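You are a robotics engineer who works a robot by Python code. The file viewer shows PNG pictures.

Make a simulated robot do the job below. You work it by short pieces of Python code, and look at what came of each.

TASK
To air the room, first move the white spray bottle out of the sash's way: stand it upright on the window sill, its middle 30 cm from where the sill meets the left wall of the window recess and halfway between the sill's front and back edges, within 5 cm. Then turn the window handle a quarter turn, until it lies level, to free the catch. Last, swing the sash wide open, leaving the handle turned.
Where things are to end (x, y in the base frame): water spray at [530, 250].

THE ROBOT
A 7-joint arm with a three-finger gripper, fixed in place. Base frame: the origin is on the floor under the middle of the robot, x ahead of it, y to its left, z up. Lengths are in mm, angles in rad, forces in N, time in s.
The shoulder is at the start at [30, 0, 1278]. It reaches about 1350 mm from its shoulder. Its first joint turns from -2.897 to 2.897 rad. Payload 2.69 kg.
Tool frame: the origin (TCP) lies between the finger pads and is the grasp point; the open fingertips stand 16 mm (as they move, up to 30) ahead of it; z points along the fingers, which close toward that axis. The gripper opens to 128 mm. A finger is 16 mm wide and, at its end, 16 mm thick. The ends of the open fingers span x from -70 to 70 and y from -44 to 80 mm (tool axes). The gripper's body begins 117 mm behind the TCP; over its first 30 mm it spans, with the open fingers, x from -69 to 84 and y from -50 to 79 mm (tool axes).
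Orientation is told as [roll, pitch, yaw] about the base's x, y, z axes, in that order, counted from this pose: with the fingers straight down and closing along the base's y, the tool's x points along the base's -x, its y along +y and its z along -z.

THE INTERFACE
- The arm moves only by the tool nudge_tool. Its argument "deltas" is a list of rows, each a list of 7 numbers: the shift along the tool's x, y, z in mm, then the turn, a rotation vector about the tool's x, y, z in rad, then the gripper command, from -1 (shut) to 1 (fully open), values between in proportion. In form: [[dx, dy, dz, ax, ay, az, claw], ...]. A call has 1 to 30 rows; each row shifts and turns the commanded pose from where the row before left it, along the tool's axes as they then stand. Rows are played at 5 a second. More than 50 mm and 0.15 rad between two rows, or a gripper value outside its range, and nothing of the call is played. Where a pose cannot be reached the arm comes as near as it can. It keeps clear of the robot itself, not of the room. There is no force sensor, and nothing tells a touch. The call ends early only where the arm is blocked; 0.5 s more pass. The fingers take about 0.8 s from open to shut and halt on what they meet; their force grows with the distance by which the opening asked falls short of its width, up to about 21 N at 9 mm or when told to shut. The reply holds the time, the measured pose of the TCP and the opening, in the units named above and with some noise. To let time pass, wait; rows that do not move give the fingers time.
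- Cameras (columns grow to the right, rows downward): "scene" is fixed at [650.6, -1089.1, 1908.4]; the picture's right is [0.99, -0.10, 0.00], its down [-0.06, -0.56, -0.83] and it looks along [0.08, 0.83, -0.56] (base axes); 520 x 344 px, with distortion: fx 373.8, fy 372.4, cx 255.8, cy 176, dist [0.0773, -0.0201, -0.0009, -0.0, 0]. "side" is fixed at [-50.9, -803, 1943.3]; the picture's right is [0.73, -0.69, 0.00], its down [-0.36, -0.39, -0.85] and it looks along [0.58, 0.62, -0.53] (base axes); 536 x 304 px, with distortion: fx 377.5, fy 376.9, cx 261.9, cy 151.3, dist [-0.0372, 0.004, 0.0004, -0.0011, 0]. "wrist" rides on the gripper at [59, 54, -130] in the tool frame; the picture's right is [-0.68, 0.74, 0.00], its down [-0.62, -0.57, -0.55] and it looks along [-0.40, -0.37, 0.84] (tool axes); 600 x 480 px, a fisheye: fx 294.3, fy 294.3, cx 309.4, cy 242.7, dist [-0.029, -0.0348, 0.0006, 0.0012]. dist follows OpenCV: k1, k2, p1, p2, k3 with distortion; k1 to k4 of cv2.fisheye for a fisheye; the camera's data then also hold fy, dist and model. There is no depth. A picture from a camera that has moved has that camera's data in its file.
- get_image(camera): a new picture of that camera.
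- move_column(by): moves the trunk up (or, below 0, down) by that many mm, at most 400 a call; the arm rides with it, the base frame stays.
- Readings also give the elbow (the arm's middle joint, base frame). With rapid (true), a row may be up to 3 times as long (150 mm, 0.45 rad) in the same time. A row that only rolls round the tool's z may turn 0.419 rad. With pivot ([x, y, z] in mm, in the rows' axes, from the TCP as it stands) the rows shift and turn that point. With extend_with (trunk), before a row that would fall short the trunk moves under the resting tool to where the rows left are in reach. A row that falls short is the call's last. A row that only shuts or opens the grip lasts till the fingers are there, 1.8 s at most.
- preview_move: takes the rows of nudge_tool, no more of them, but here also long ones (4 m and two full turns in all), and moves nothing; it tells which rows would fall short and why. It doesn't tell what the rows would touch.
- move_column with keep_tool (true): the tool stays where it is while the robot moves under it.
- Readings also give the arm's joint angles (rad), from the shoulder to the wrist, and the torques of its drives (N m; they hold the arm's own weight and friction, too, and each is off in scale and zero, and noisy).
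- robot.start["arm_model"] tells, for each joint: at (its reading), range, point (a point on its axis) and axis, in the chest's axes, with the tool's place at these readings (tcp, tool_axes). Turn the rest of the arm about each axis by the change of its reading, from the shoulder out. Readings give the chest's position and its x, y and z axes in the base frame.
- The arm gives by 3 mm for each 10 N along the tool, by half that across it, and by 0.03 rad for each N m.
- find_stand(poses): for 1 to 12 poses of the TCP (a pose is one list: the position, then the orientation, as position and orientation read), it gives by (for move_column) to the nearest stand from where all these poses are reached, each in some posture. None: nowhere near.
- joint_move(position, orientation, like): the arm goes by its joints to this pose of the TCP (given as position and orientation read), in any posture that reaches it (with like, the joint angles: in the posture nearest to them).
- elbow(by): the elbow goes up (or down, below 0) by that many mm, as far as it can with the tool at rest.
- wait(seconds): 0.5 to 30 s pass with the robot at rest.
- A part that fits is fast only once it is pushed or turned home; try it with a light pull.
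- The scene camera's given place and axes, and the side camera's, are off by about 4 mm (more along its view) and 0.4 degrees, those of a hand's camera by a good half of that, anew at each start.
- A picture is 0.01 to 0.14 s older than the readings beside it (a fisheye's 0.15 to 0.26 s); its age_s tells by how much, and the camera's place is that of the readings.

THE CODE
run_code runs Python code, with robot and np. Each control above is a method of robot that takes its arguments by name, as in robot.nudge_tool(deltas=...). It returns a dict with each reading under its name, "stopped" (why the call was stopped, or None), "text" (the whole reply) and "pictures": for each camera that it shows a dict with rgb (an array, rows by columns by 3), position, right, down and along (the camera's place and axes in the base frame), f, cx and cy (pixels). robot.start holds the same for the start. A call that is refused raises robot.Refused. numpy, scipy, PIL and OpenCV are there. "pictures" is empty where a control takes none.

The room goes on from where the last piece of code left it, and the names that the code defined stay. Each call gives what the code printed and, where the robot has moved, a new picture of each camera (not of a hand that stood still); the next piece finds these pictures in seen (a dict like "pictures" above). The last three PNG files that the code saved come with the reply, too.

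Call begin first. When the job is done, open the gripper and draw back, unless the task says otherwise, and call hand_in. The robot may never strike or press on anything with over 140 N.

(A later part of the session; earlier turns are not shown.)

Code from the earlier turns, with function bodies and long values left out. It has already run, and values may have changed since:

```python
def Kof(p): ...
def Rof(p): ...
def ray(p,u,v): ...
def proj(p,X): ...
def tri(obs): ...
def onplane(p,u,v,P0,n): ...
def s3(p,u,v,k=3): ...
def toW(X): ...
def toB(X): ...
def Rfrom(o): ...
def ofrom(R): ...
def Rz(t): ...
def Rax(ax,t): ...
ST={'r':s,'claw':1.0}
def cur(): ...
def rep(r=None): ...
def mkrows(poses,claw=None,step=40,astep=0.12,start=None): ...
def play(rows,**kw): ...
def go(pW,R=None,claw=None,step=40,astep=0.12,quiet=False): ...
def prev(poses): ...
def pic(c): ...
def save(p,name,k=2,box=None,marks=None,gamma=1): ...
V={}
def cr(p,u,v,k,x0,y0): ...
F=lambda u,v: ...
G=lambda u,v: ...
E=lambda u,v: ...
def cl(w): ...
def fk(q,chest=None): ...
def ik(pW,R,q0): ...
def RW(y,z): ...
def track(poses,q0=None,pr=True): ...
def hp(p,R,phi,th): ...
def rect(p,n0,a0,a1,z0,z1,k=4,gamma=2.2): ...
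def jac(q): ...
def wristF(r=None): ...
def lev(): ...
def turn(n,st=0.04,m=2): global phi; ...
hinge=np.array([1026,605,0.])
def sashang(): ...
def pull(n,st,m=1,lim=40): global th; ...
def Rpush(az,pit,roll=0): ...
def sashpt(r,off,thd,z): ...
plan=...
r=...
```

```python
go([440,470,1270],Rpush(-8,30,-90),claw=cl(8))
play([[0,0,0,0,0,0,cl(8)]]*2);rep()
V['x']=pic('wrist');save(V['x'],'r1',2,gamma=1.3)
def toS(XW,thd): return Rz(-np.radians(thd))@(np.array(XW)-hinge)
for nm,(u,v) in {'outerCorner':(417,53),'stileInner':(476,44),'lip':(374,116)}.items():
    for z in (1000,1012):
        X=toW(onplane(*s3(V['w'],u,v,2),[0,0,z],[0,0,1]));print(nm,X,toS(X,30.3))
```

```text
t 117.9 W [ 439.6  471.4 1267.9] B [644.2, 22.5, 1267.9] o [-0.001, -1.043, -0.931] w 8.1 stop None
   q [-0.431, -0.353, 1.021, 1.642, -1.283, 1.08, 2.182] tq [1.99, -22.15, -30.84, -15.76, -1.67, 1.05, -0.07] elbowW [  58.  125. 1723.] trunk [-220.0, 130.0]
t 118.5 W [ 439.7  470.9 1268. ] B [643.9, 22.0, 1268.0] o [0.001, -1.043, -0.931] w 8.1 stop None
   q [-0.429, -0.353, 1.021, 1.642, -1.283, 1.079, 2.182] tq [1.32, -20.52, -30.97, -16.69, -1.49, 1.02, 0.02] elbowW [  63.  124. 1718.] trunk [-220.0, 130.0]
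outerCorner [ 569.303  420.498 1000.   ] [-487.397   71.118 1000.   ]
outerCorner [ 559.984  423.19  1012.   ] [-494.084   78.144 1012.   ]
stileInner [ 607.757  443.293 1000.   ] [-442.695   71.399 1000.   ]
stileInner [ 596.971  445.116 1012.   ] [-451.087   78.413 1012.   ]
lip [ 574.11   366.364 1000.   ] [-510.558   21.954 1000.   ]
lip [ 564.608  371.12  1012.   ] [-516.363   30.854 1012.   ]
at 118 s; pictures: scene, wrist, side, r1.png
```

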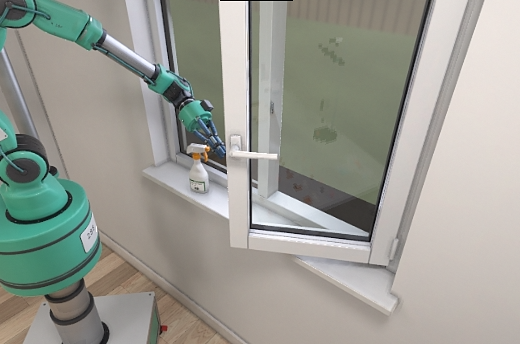

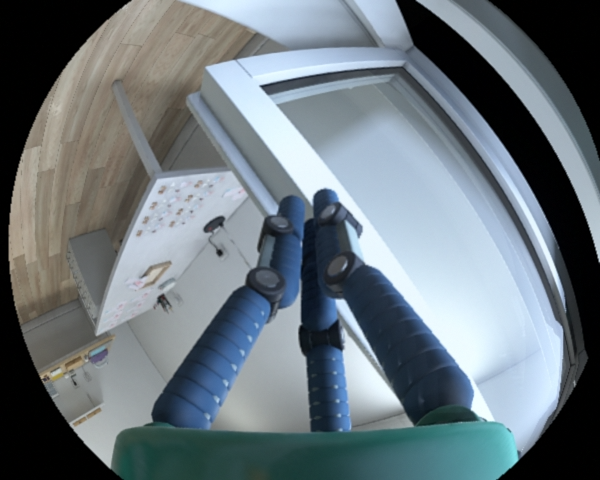

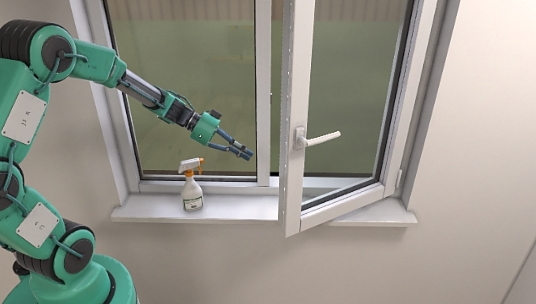

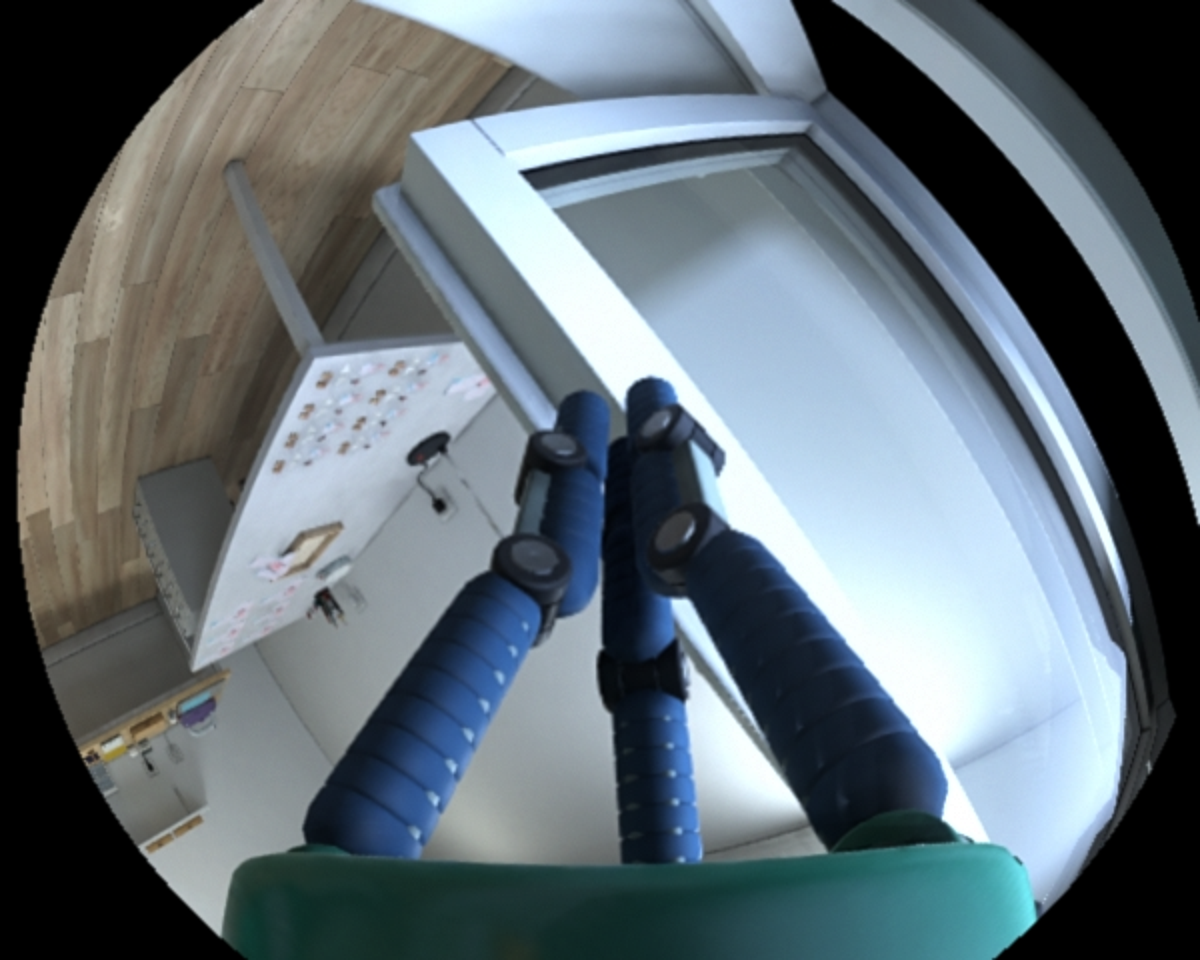

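```python
for a_,b_ in [((417,53),(411,135)),((476,44),(471,119))]:
    X,e=tri([s3(V['w'],*a_,2),s3(V['x'],*b_,2)]);print(toS(toW(X),30.3),e)
RP=Rpush(-8,30,-90)
tips=[toW(RP@np.array([12*np.cos(t),12*np.sin(t),22])) for t in np.radians([90,210,330])]
def pushpose(thd,z=1260,r=468):
    nrm=Rz(np.radians(thd))@np.array([0,1.,0])
    t=tips[1] if tips[1]@nrm<tips[2]@nrm else tips[2]
    p=sashpt(r,73+8,thd,0)-t;p[2]=z;return p
print(pushpose(26),pushpose(30),pushpose(60),pushpose(88))
go(pushpose(26),RP,step=20)
save(pic('wrist'),'r1',2,gamma=1.3)
def push(t0,t1,dt=0.8):
    ts=np.linspace(t0,t1,int(round(abs(t1-t0)/dt))+1)[1:]
    rows=mkrows([(toB(pushpose(t)),RP) for t in ts],start=(toB(pushpose(t0)),RP))
    r=play(rows);f=wristF();print(t1,toW(r['position']).round(1),pushpose(t1).round(1),r['width'],f,r['stopped']);return f,r
for t0,t1 in [(26,32),(32,40),(40,48),(48,56)]:
    f,r=push(t0,t1)
    if np.linalg.norm(f[1][:2])>20 or r['stopped']: print('halt');break
rep()
```

```text
[-487.914   71.025  999.607] [0.6, 0.6]
[-437.581   67.038  992.509] [0.1, 0.1]
[ 546.679  481.961 1260.   ] [ 557.022  450.464 1260.   ] [ 698.674  249.516 1260.   ] [ 905.539  149.428 1260.   ]
t 120.1 W [ 547.9  481.3 1262.6] B [727.8, -47.1, 1262.6] o [-0.012, -1.047, -0.916] w 8.1 stop None
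   q [-0.26, -0.239, 1.016, 1.518, -1.372, 0.962, 2.122] tq [0.99, -25.66, -32.72, -16.18, -1.59, 0.96, 0.11] elbowW [  99.  158. 1707.] trunk [-220.0, 130.0]
32 [ 565.2  434.2 1261.7] [ 563.  435. 1260.] 8.1 ('F_W', array([-0. , -0.1,  0.1]), 'Mz', np.float64(0.01)) None
40 [ 593.7  374.5 1261. ] [ 592.2  375.5 1260. ] 7.5 ('F_W', array([-0.3, -0.7,  0.7]), 'Mz', np.float64(0.04)) None
48 [ 632.2  320.9 1261.8] [ 629.5  320.7 1260. ] 7.9 ('F_W', array([ 0.4, -0.9, -0.6]), 'Mz', np.float64(0.04)) None
56 [ 675.1  272.2 1261.2] [ 674.   271.6 1260. ] 7.9 ('F_W', array([-0.2, -0.5,  0.2]), 'Mz', np.float64(0.11)) None
t 129.4 W [ 675.1  272.2 1261.2] B [669.9, -284.9, 1261.2] o [-0.01, -1.047, -0.916] w 7.9 stop None
   q [0.183, -0.428, 1.112, 1.62, -1.663, 0.632, 2.112] tq [1.27, -19.37, -32.28, -17.78, -1.1, 0.99, 0.09] elbowW [ 100.   77. 1703.] trunk [-220.0, 130.0]
at 129 s; pictures: scene, wrist, side, r1.png
```

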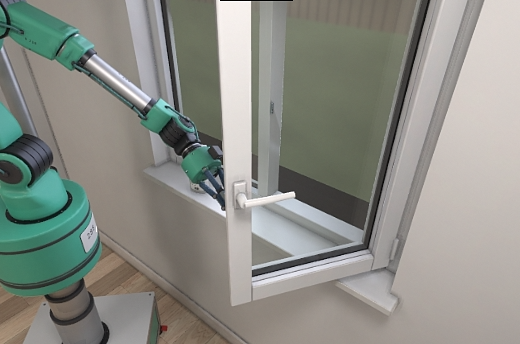

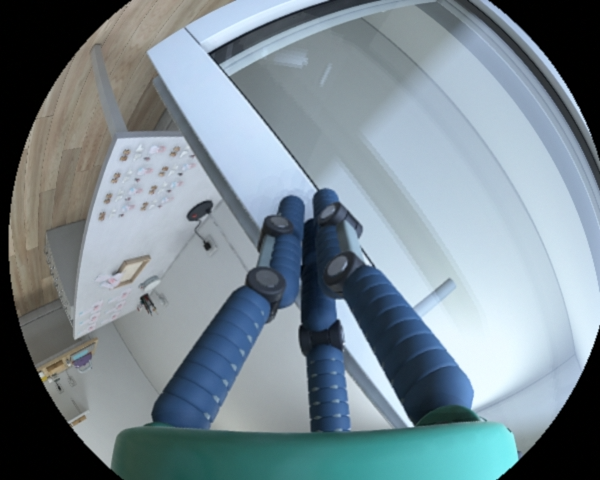

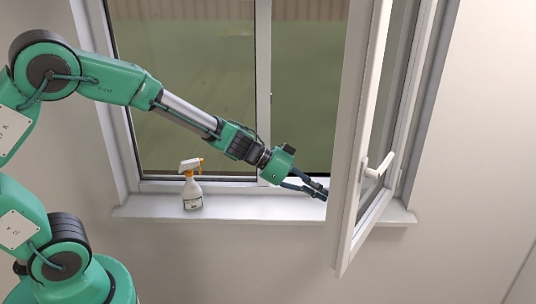

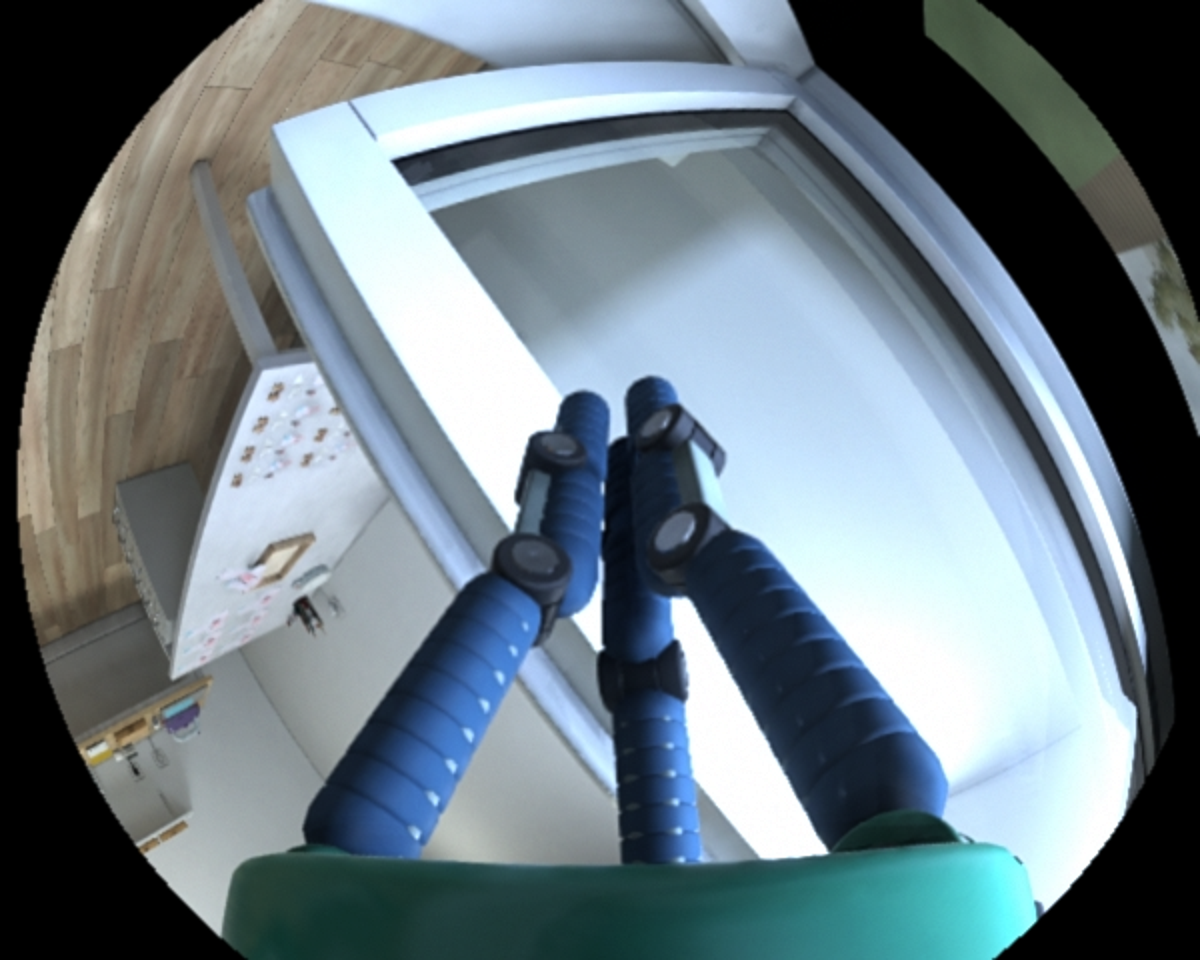

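```python
def angfrom(p,u,v,k=1,loc=(-488,71),z=1000):
    X=toW(onplane(*s3(p,u,v,k),[0,0,z],[0,0,1]))-hinge
    return round(float(np.degrees(np.arctan2(X[1],X[0])-np.arctan2(loc[1],loc[0])))%360,1),round(float(np.hypot(X[0],X[1])),1)
print(angfrom(seen['wrist'],148,52),angfrom(seen['scene'],231.5,306,loc=(-514,6)))
for t0,t1 in [(56,64),(64,70),(70,74),(74,78)]:
    ts=np.linspace(t0,t1,int((t1-t0)/0.5)+1)[1:]
    f,r=push(t0,t1,0.5);print(r['joint torques'])
    if np.linalg.norm(f[1][:2])>15 or r['stopped'] or np.linalg.norm(toW(r['position'])-pushpose(t1))>6: print('halt');break
rep()
V['y']=pic('wrist');save(V['y'],'r1',2,gamma=1.3);save(pic('scene'),'r2',2)
```

```text
(57.5, 495.3) (57.3, 512.2)
64 [ 727.   229.4 1262.1] [ 724.9  229.2 1260. ] 7.9 ('F_W', array([-0.4,  0.3,  1.3]), 'Mz', np.float64(0.12)) None
[0.73, -22.71, -32.34, -17.36, -1.14, 0.91, 0.1]
70 [ 768.   201.9 1262. ] [ 766.6  202.2 1260. ] 7.9 ('F_W', array([ 0.6, -0.4, -0.3]), 'Mz', np.float64(0.01)) None
[1.39, -24.32, -33.85, -17.58, -0.91, 0.91, -0.01]
74 [ 796.9  185.5 1260.9] [ 796.   186.8 1260. ] 7.9 ('F_W', array([ 0.5,  0.2, -0.1]), 'Mz', np.float64(-0.03)) None
[0.94, -26.0, -34.79, -18.84, -0.91, 0.77, -0.05]
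78 [ 828.9  171.7 1262.2] [ 826.3  173.4 1260. ] 7.9 ('F_W', array([-2.1, -0.3,  0.9]), 'Mz', np.float64(0.03)) None
[0.93, -27.94, -34.68, -17.29, -0.79, 0.9, 0.01]
t 140.3 W [ 828.9  171.7 1262.2] B [707.5, -464.7, 1262.2] o [-0.01, -1.047, -0.916] w 7.9 stop None
   q [0.469, -0.257, 1.134, 1.365, -1.806, 0.407, 2.065] tq [0.93, -27.94, -34.68, -17.29, -0.79, 0.9, 0.01] elbowW [ 184.   73. 1683.] trunk [-220.0, 130.0]
at 140 s; pictures: scene, wrist, side, r1.png, r2.png
```

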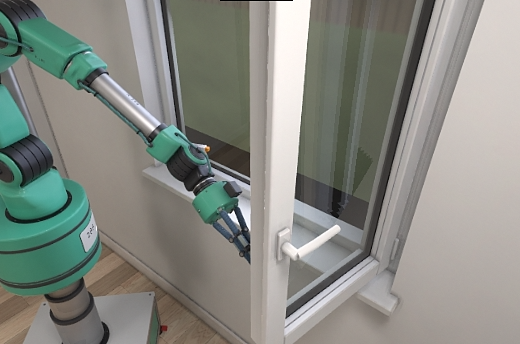

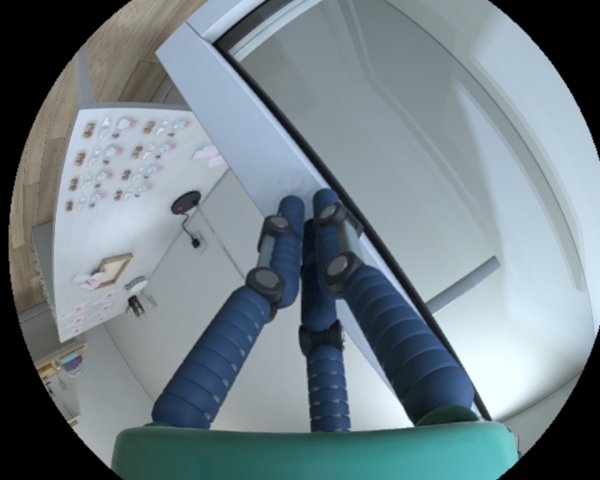

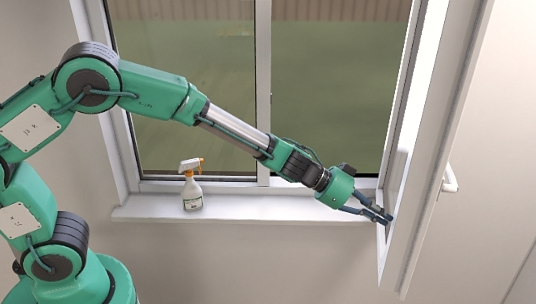

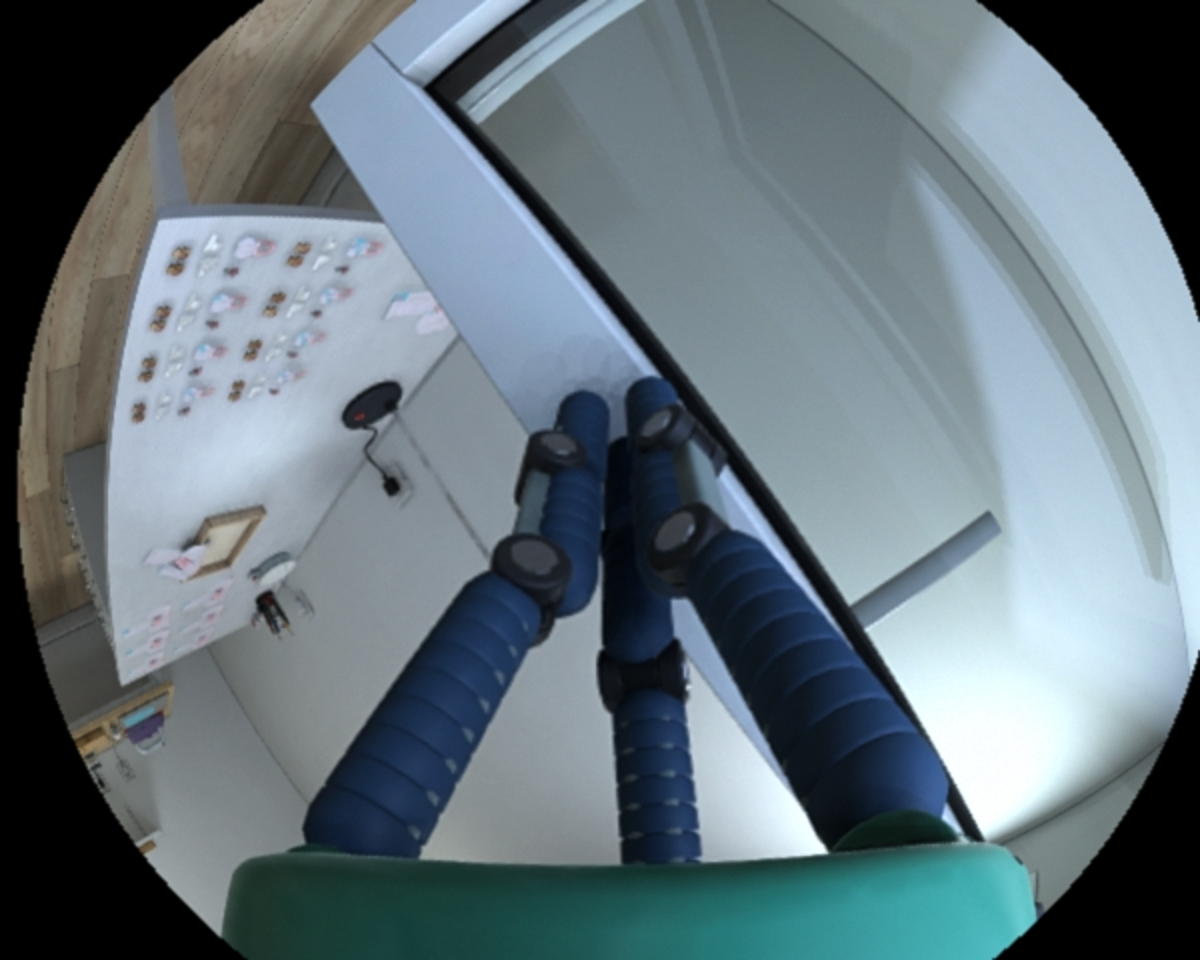

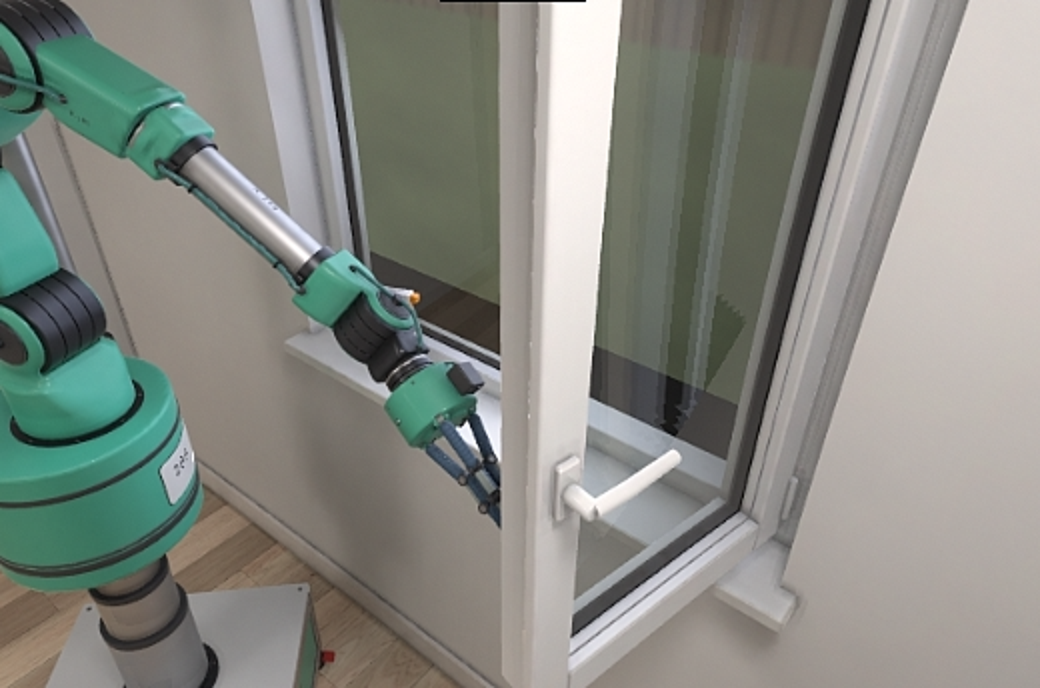

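```python
print(angfrom(V['y'],312,104,2))
e0=toW(cur()[0])-pushpose(78);tq0=np.array(ST['r']['joint torques'])
for t in range(78,88):
    f,r=push(t,t+1,0.5);e=toW(r['position'])-pushpose(t+1)-e0;tq=np.array(r['joint torques']);print('  ',e.round(1),tq)
    if np.linalg.norm(f[1][:2])>12 or r['stopped'] or e[0]<-4.5 or np.abs(tq-tq0)[:4].max()>2.5: print('halt');break
    tq0=tq
V['y']=pic('wrist');save(V['y'],'r1',2,gamma=1.3)
```

```text
(79.5, 499.7)
79 [ 837.1  170.3 1262.8] [ 834.   170.4 1260. ] 7.9 ('F_W', array([-2.3,  0.6,  2.7]), 'Mz', np.float64(0.11)) None
   [0.6 1.7 0.6] [  0.13 -28.53 -34.99 -18.69  -0.96   0.85   0.09]
80 [ 842.   166.9 1261.6] [ 841.8  167.5 1260. ] 7.6 ('F_W', array([ 5.3,  0.2, -0.9]), 'Mz', np.float64(0.12)) None
   [-2.3  1.1 -0.6] [  1.58 -27.44 -35.56 -18.84  -1.05   0.76   0.1 ]
81 [ 844.4  164.5 1264.4] [ 849.6  164.7 1260. ] 7.1 ('F_W', array([19.1, -0.8, -5.5]), 'Mz', np.float64(0.01)) None
   [-7.8  1.5  2.2] [  4.38 -24.5  -34.38 -21.45  -1.37   0.93  -0.01]
halt
at 142 s; pictures: scene, wrist, side, r1.png
```

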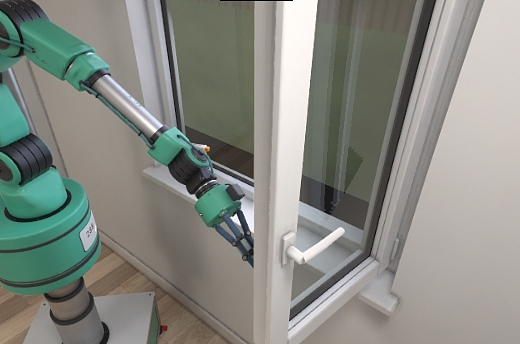

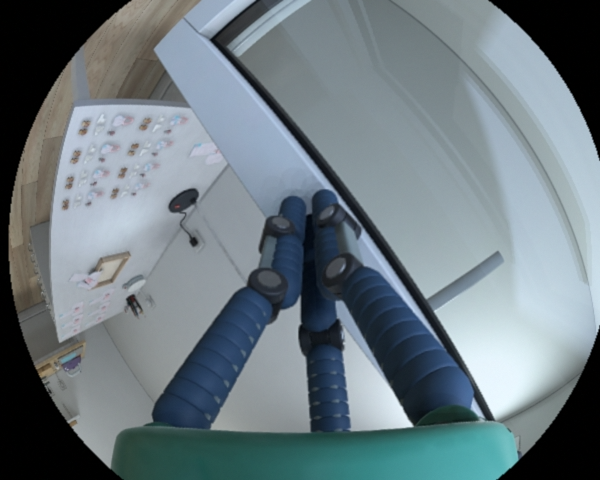

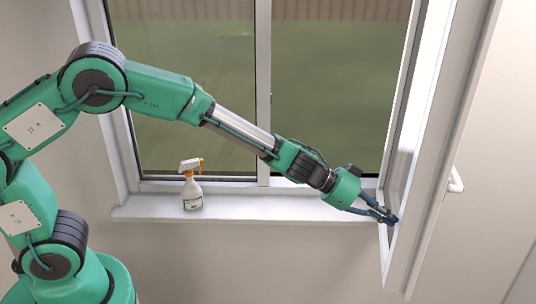

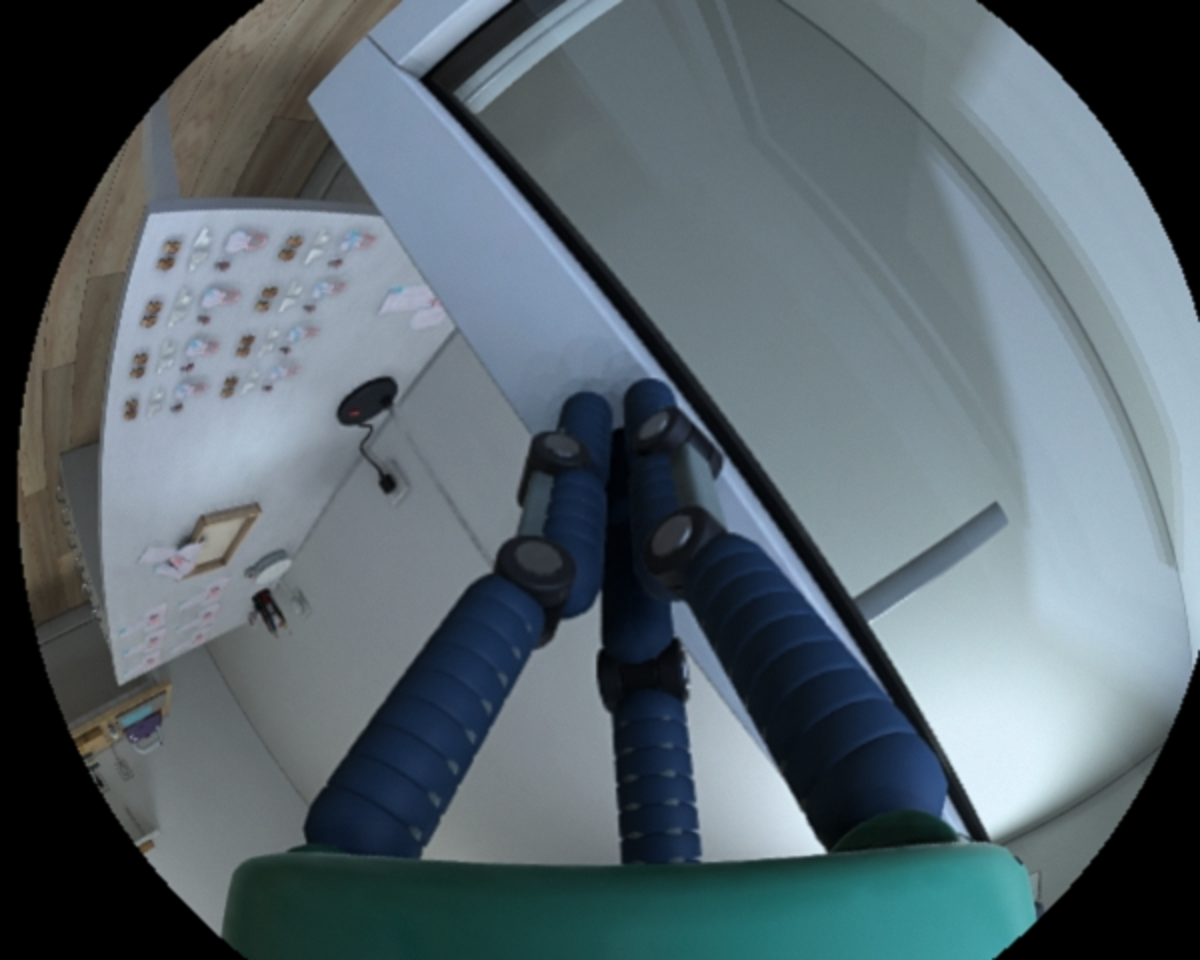

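```python
push(81,78,0.3)
go([700,200,1300],RP,step=20)
go([560,260,1350],Rpush(0,55,-90),claw=1.0,step=30,astep=0.1)
a0=pic('side');r=robot.wait(seconds=5);ST['r']=r;a1=pic('side');sc1=pic('scene')
print(np.abs(a0['rgb'].astype(int)-a1['rgb']).mean())
V['z']=pic('wrist')
save(a1,'r1',3,marks=[sashpt(514,6,80.5,1000),sashpt(488,71,80.5,1000),toW([530,250,965])])
save(sc1,'r2',3,marks=[sashpt(483,-33,80.5,1386),sashpt(360,-33,80.5,1386),toW([530,250,965])]);save(V['z'],'r3',2)
```

```text
78 [ 827.5  172.1 1261.1] [ 826.3  173.4 1260. ] 8.0 ('F_W', array([ 0.5, -0.2, -0.6]), 'Mz', np.float64(0.11)) None
t 146.6 W [ 700.2  200.7 1298.9] B [637.1, -353.2, 1298.9] o [0.006, -1.05, -0.929] w 8.0 stop None
   q [0.335, -0.508, 1.133, 1.623, -1.705, 0.506, 2.047] tq [1.4, -19.69, -32.12, -18.08, -1.05, 0.71, -0.05] elbowW [  80.   51. 1722.] trunk [-227.0, 123.0]
t 148.4 W [ 560.3  256.8 1351.9] B [577.8, -214.6, 1351.9] o [0.004, -0.612, -0.786] w 127.9 stop None
   q [0.23, -0.323, 0.44, 2.012, -0.602, 0.555, 0.997] tq [1.05, -14.95, -24.6, -18.88, -0.82, -0.74, 0.0] elbowW [  14.   17. 1812.] trunk [-225.0, 125.0]
1.0725484420005238
at 153 s; pictures: scene, wrist, side, r1.png, r2.png, r3.png
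```

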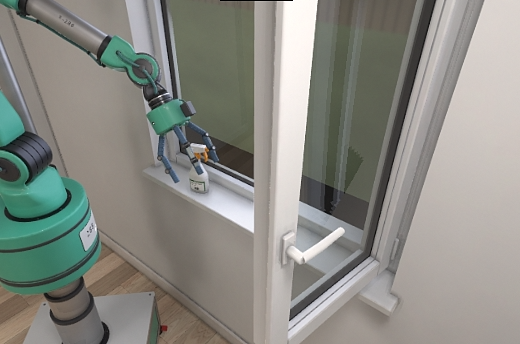

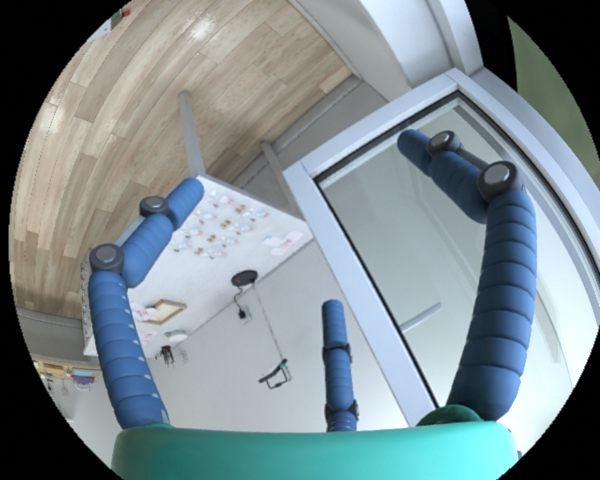

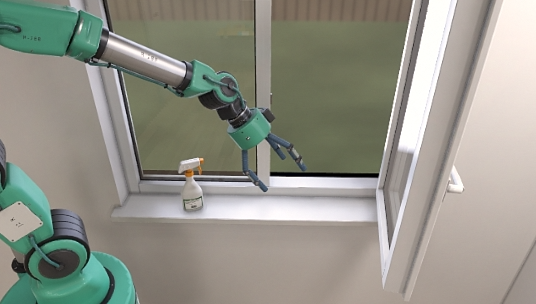

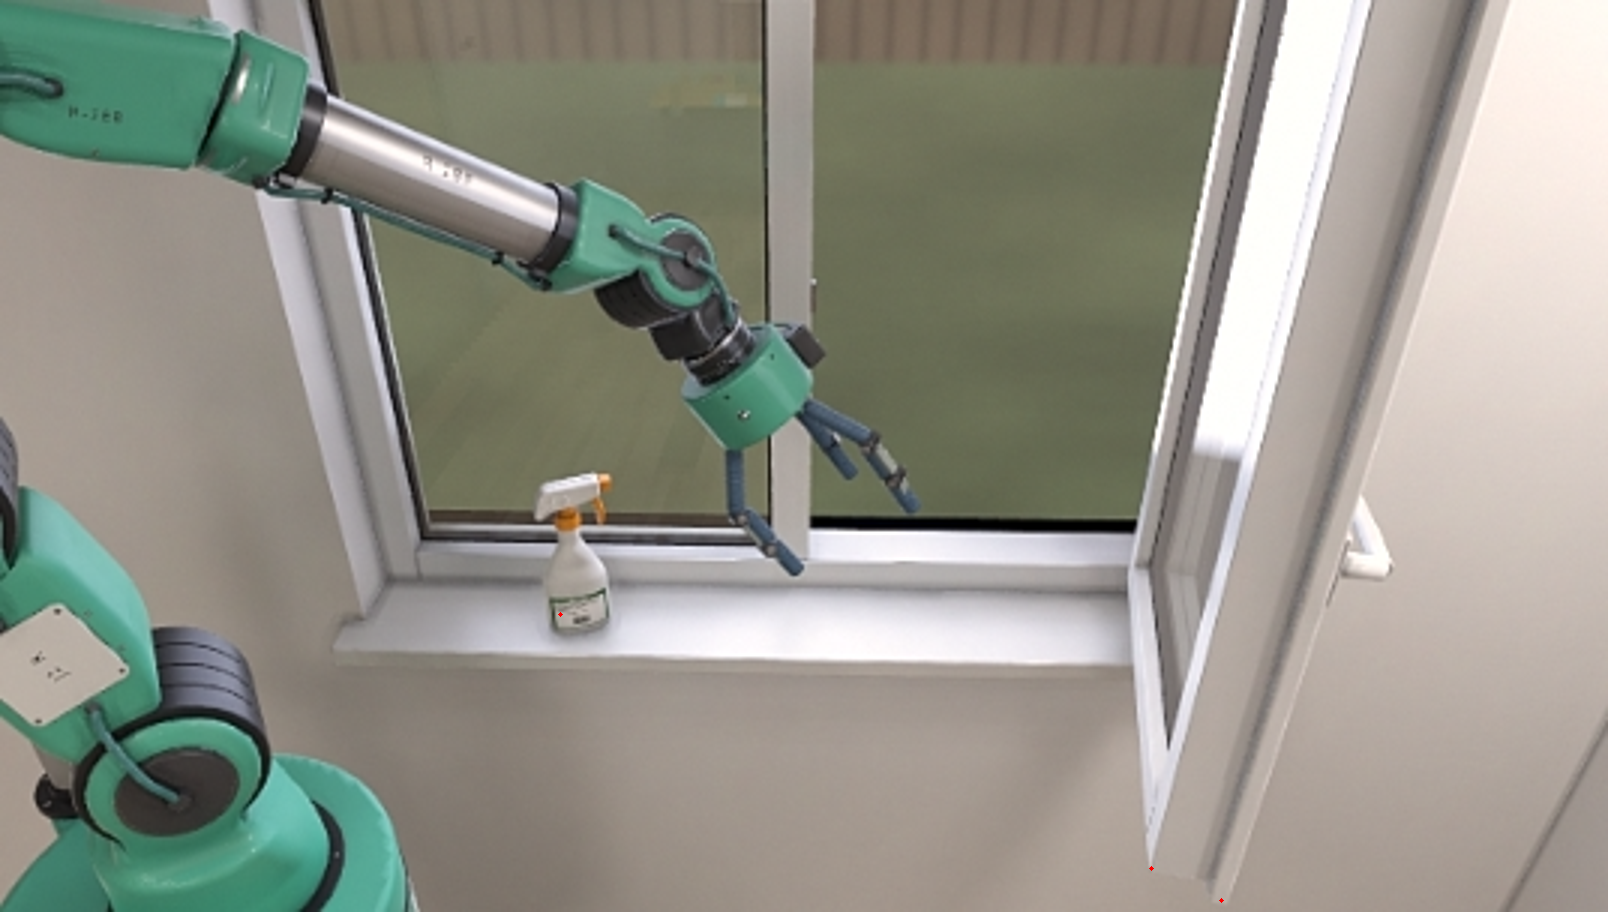

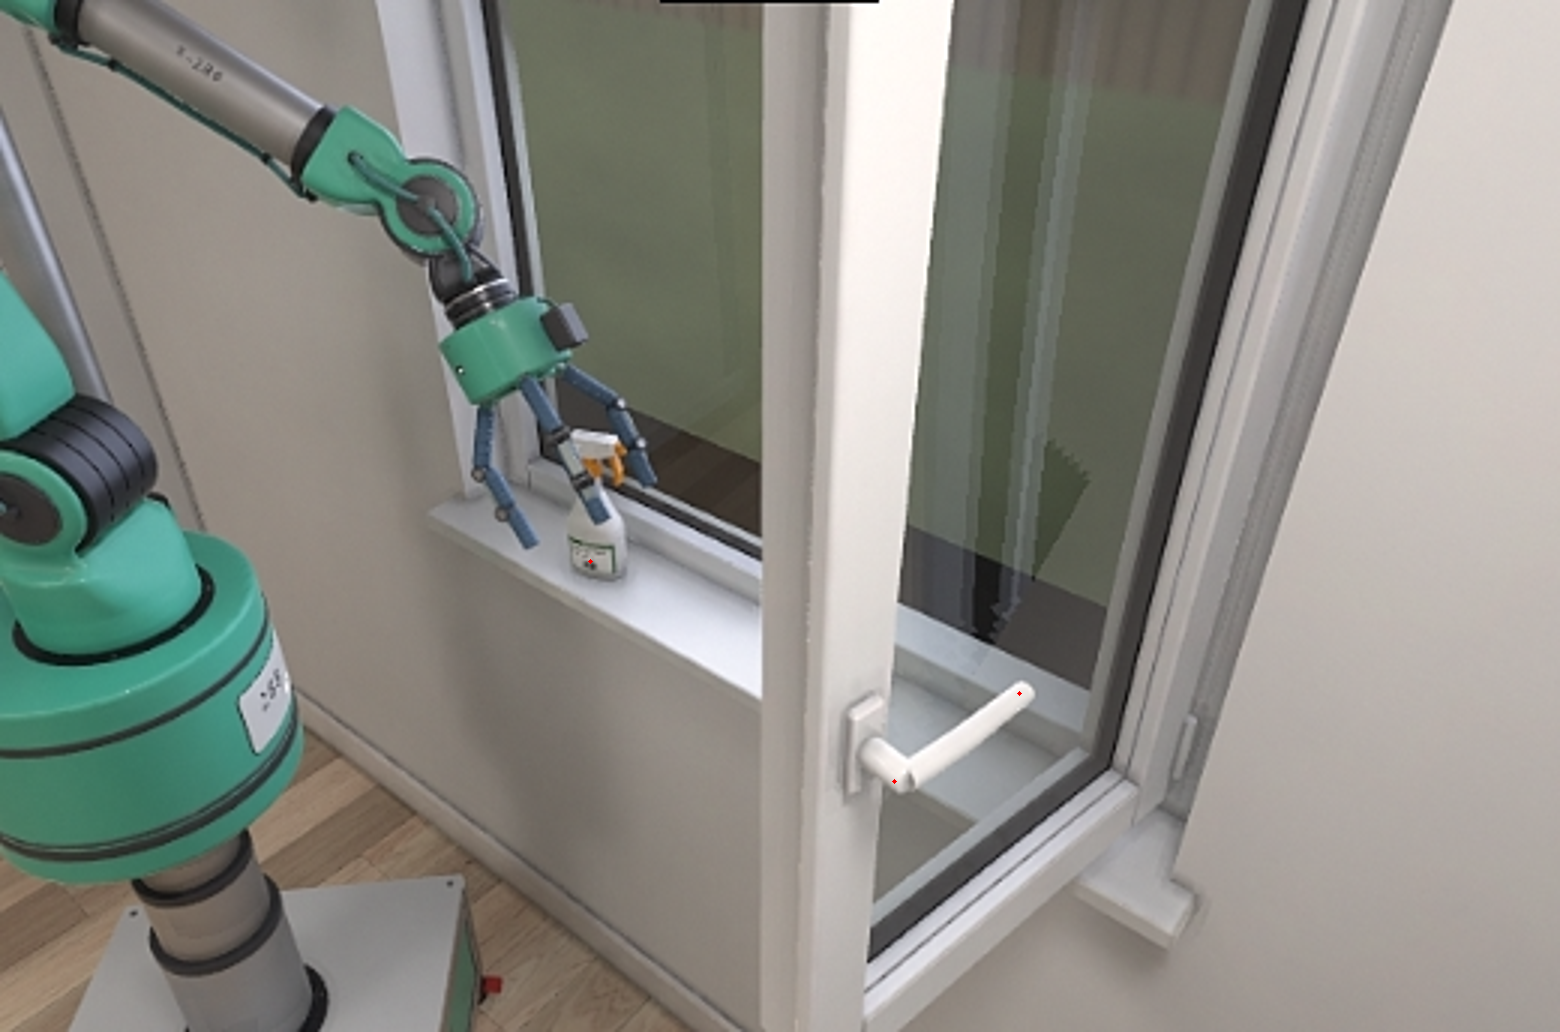

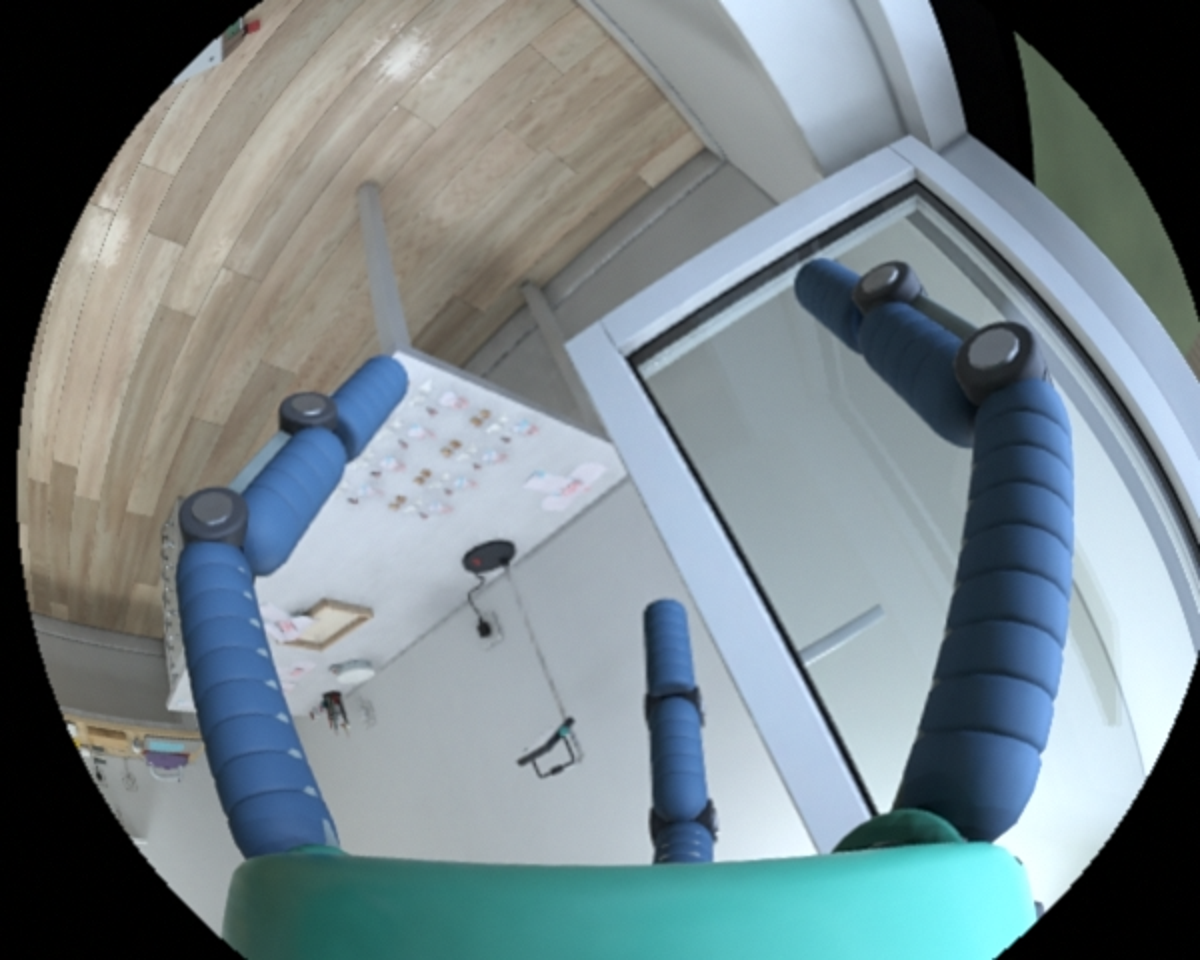

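Request:
hand_in()

```text
Handed in.
```

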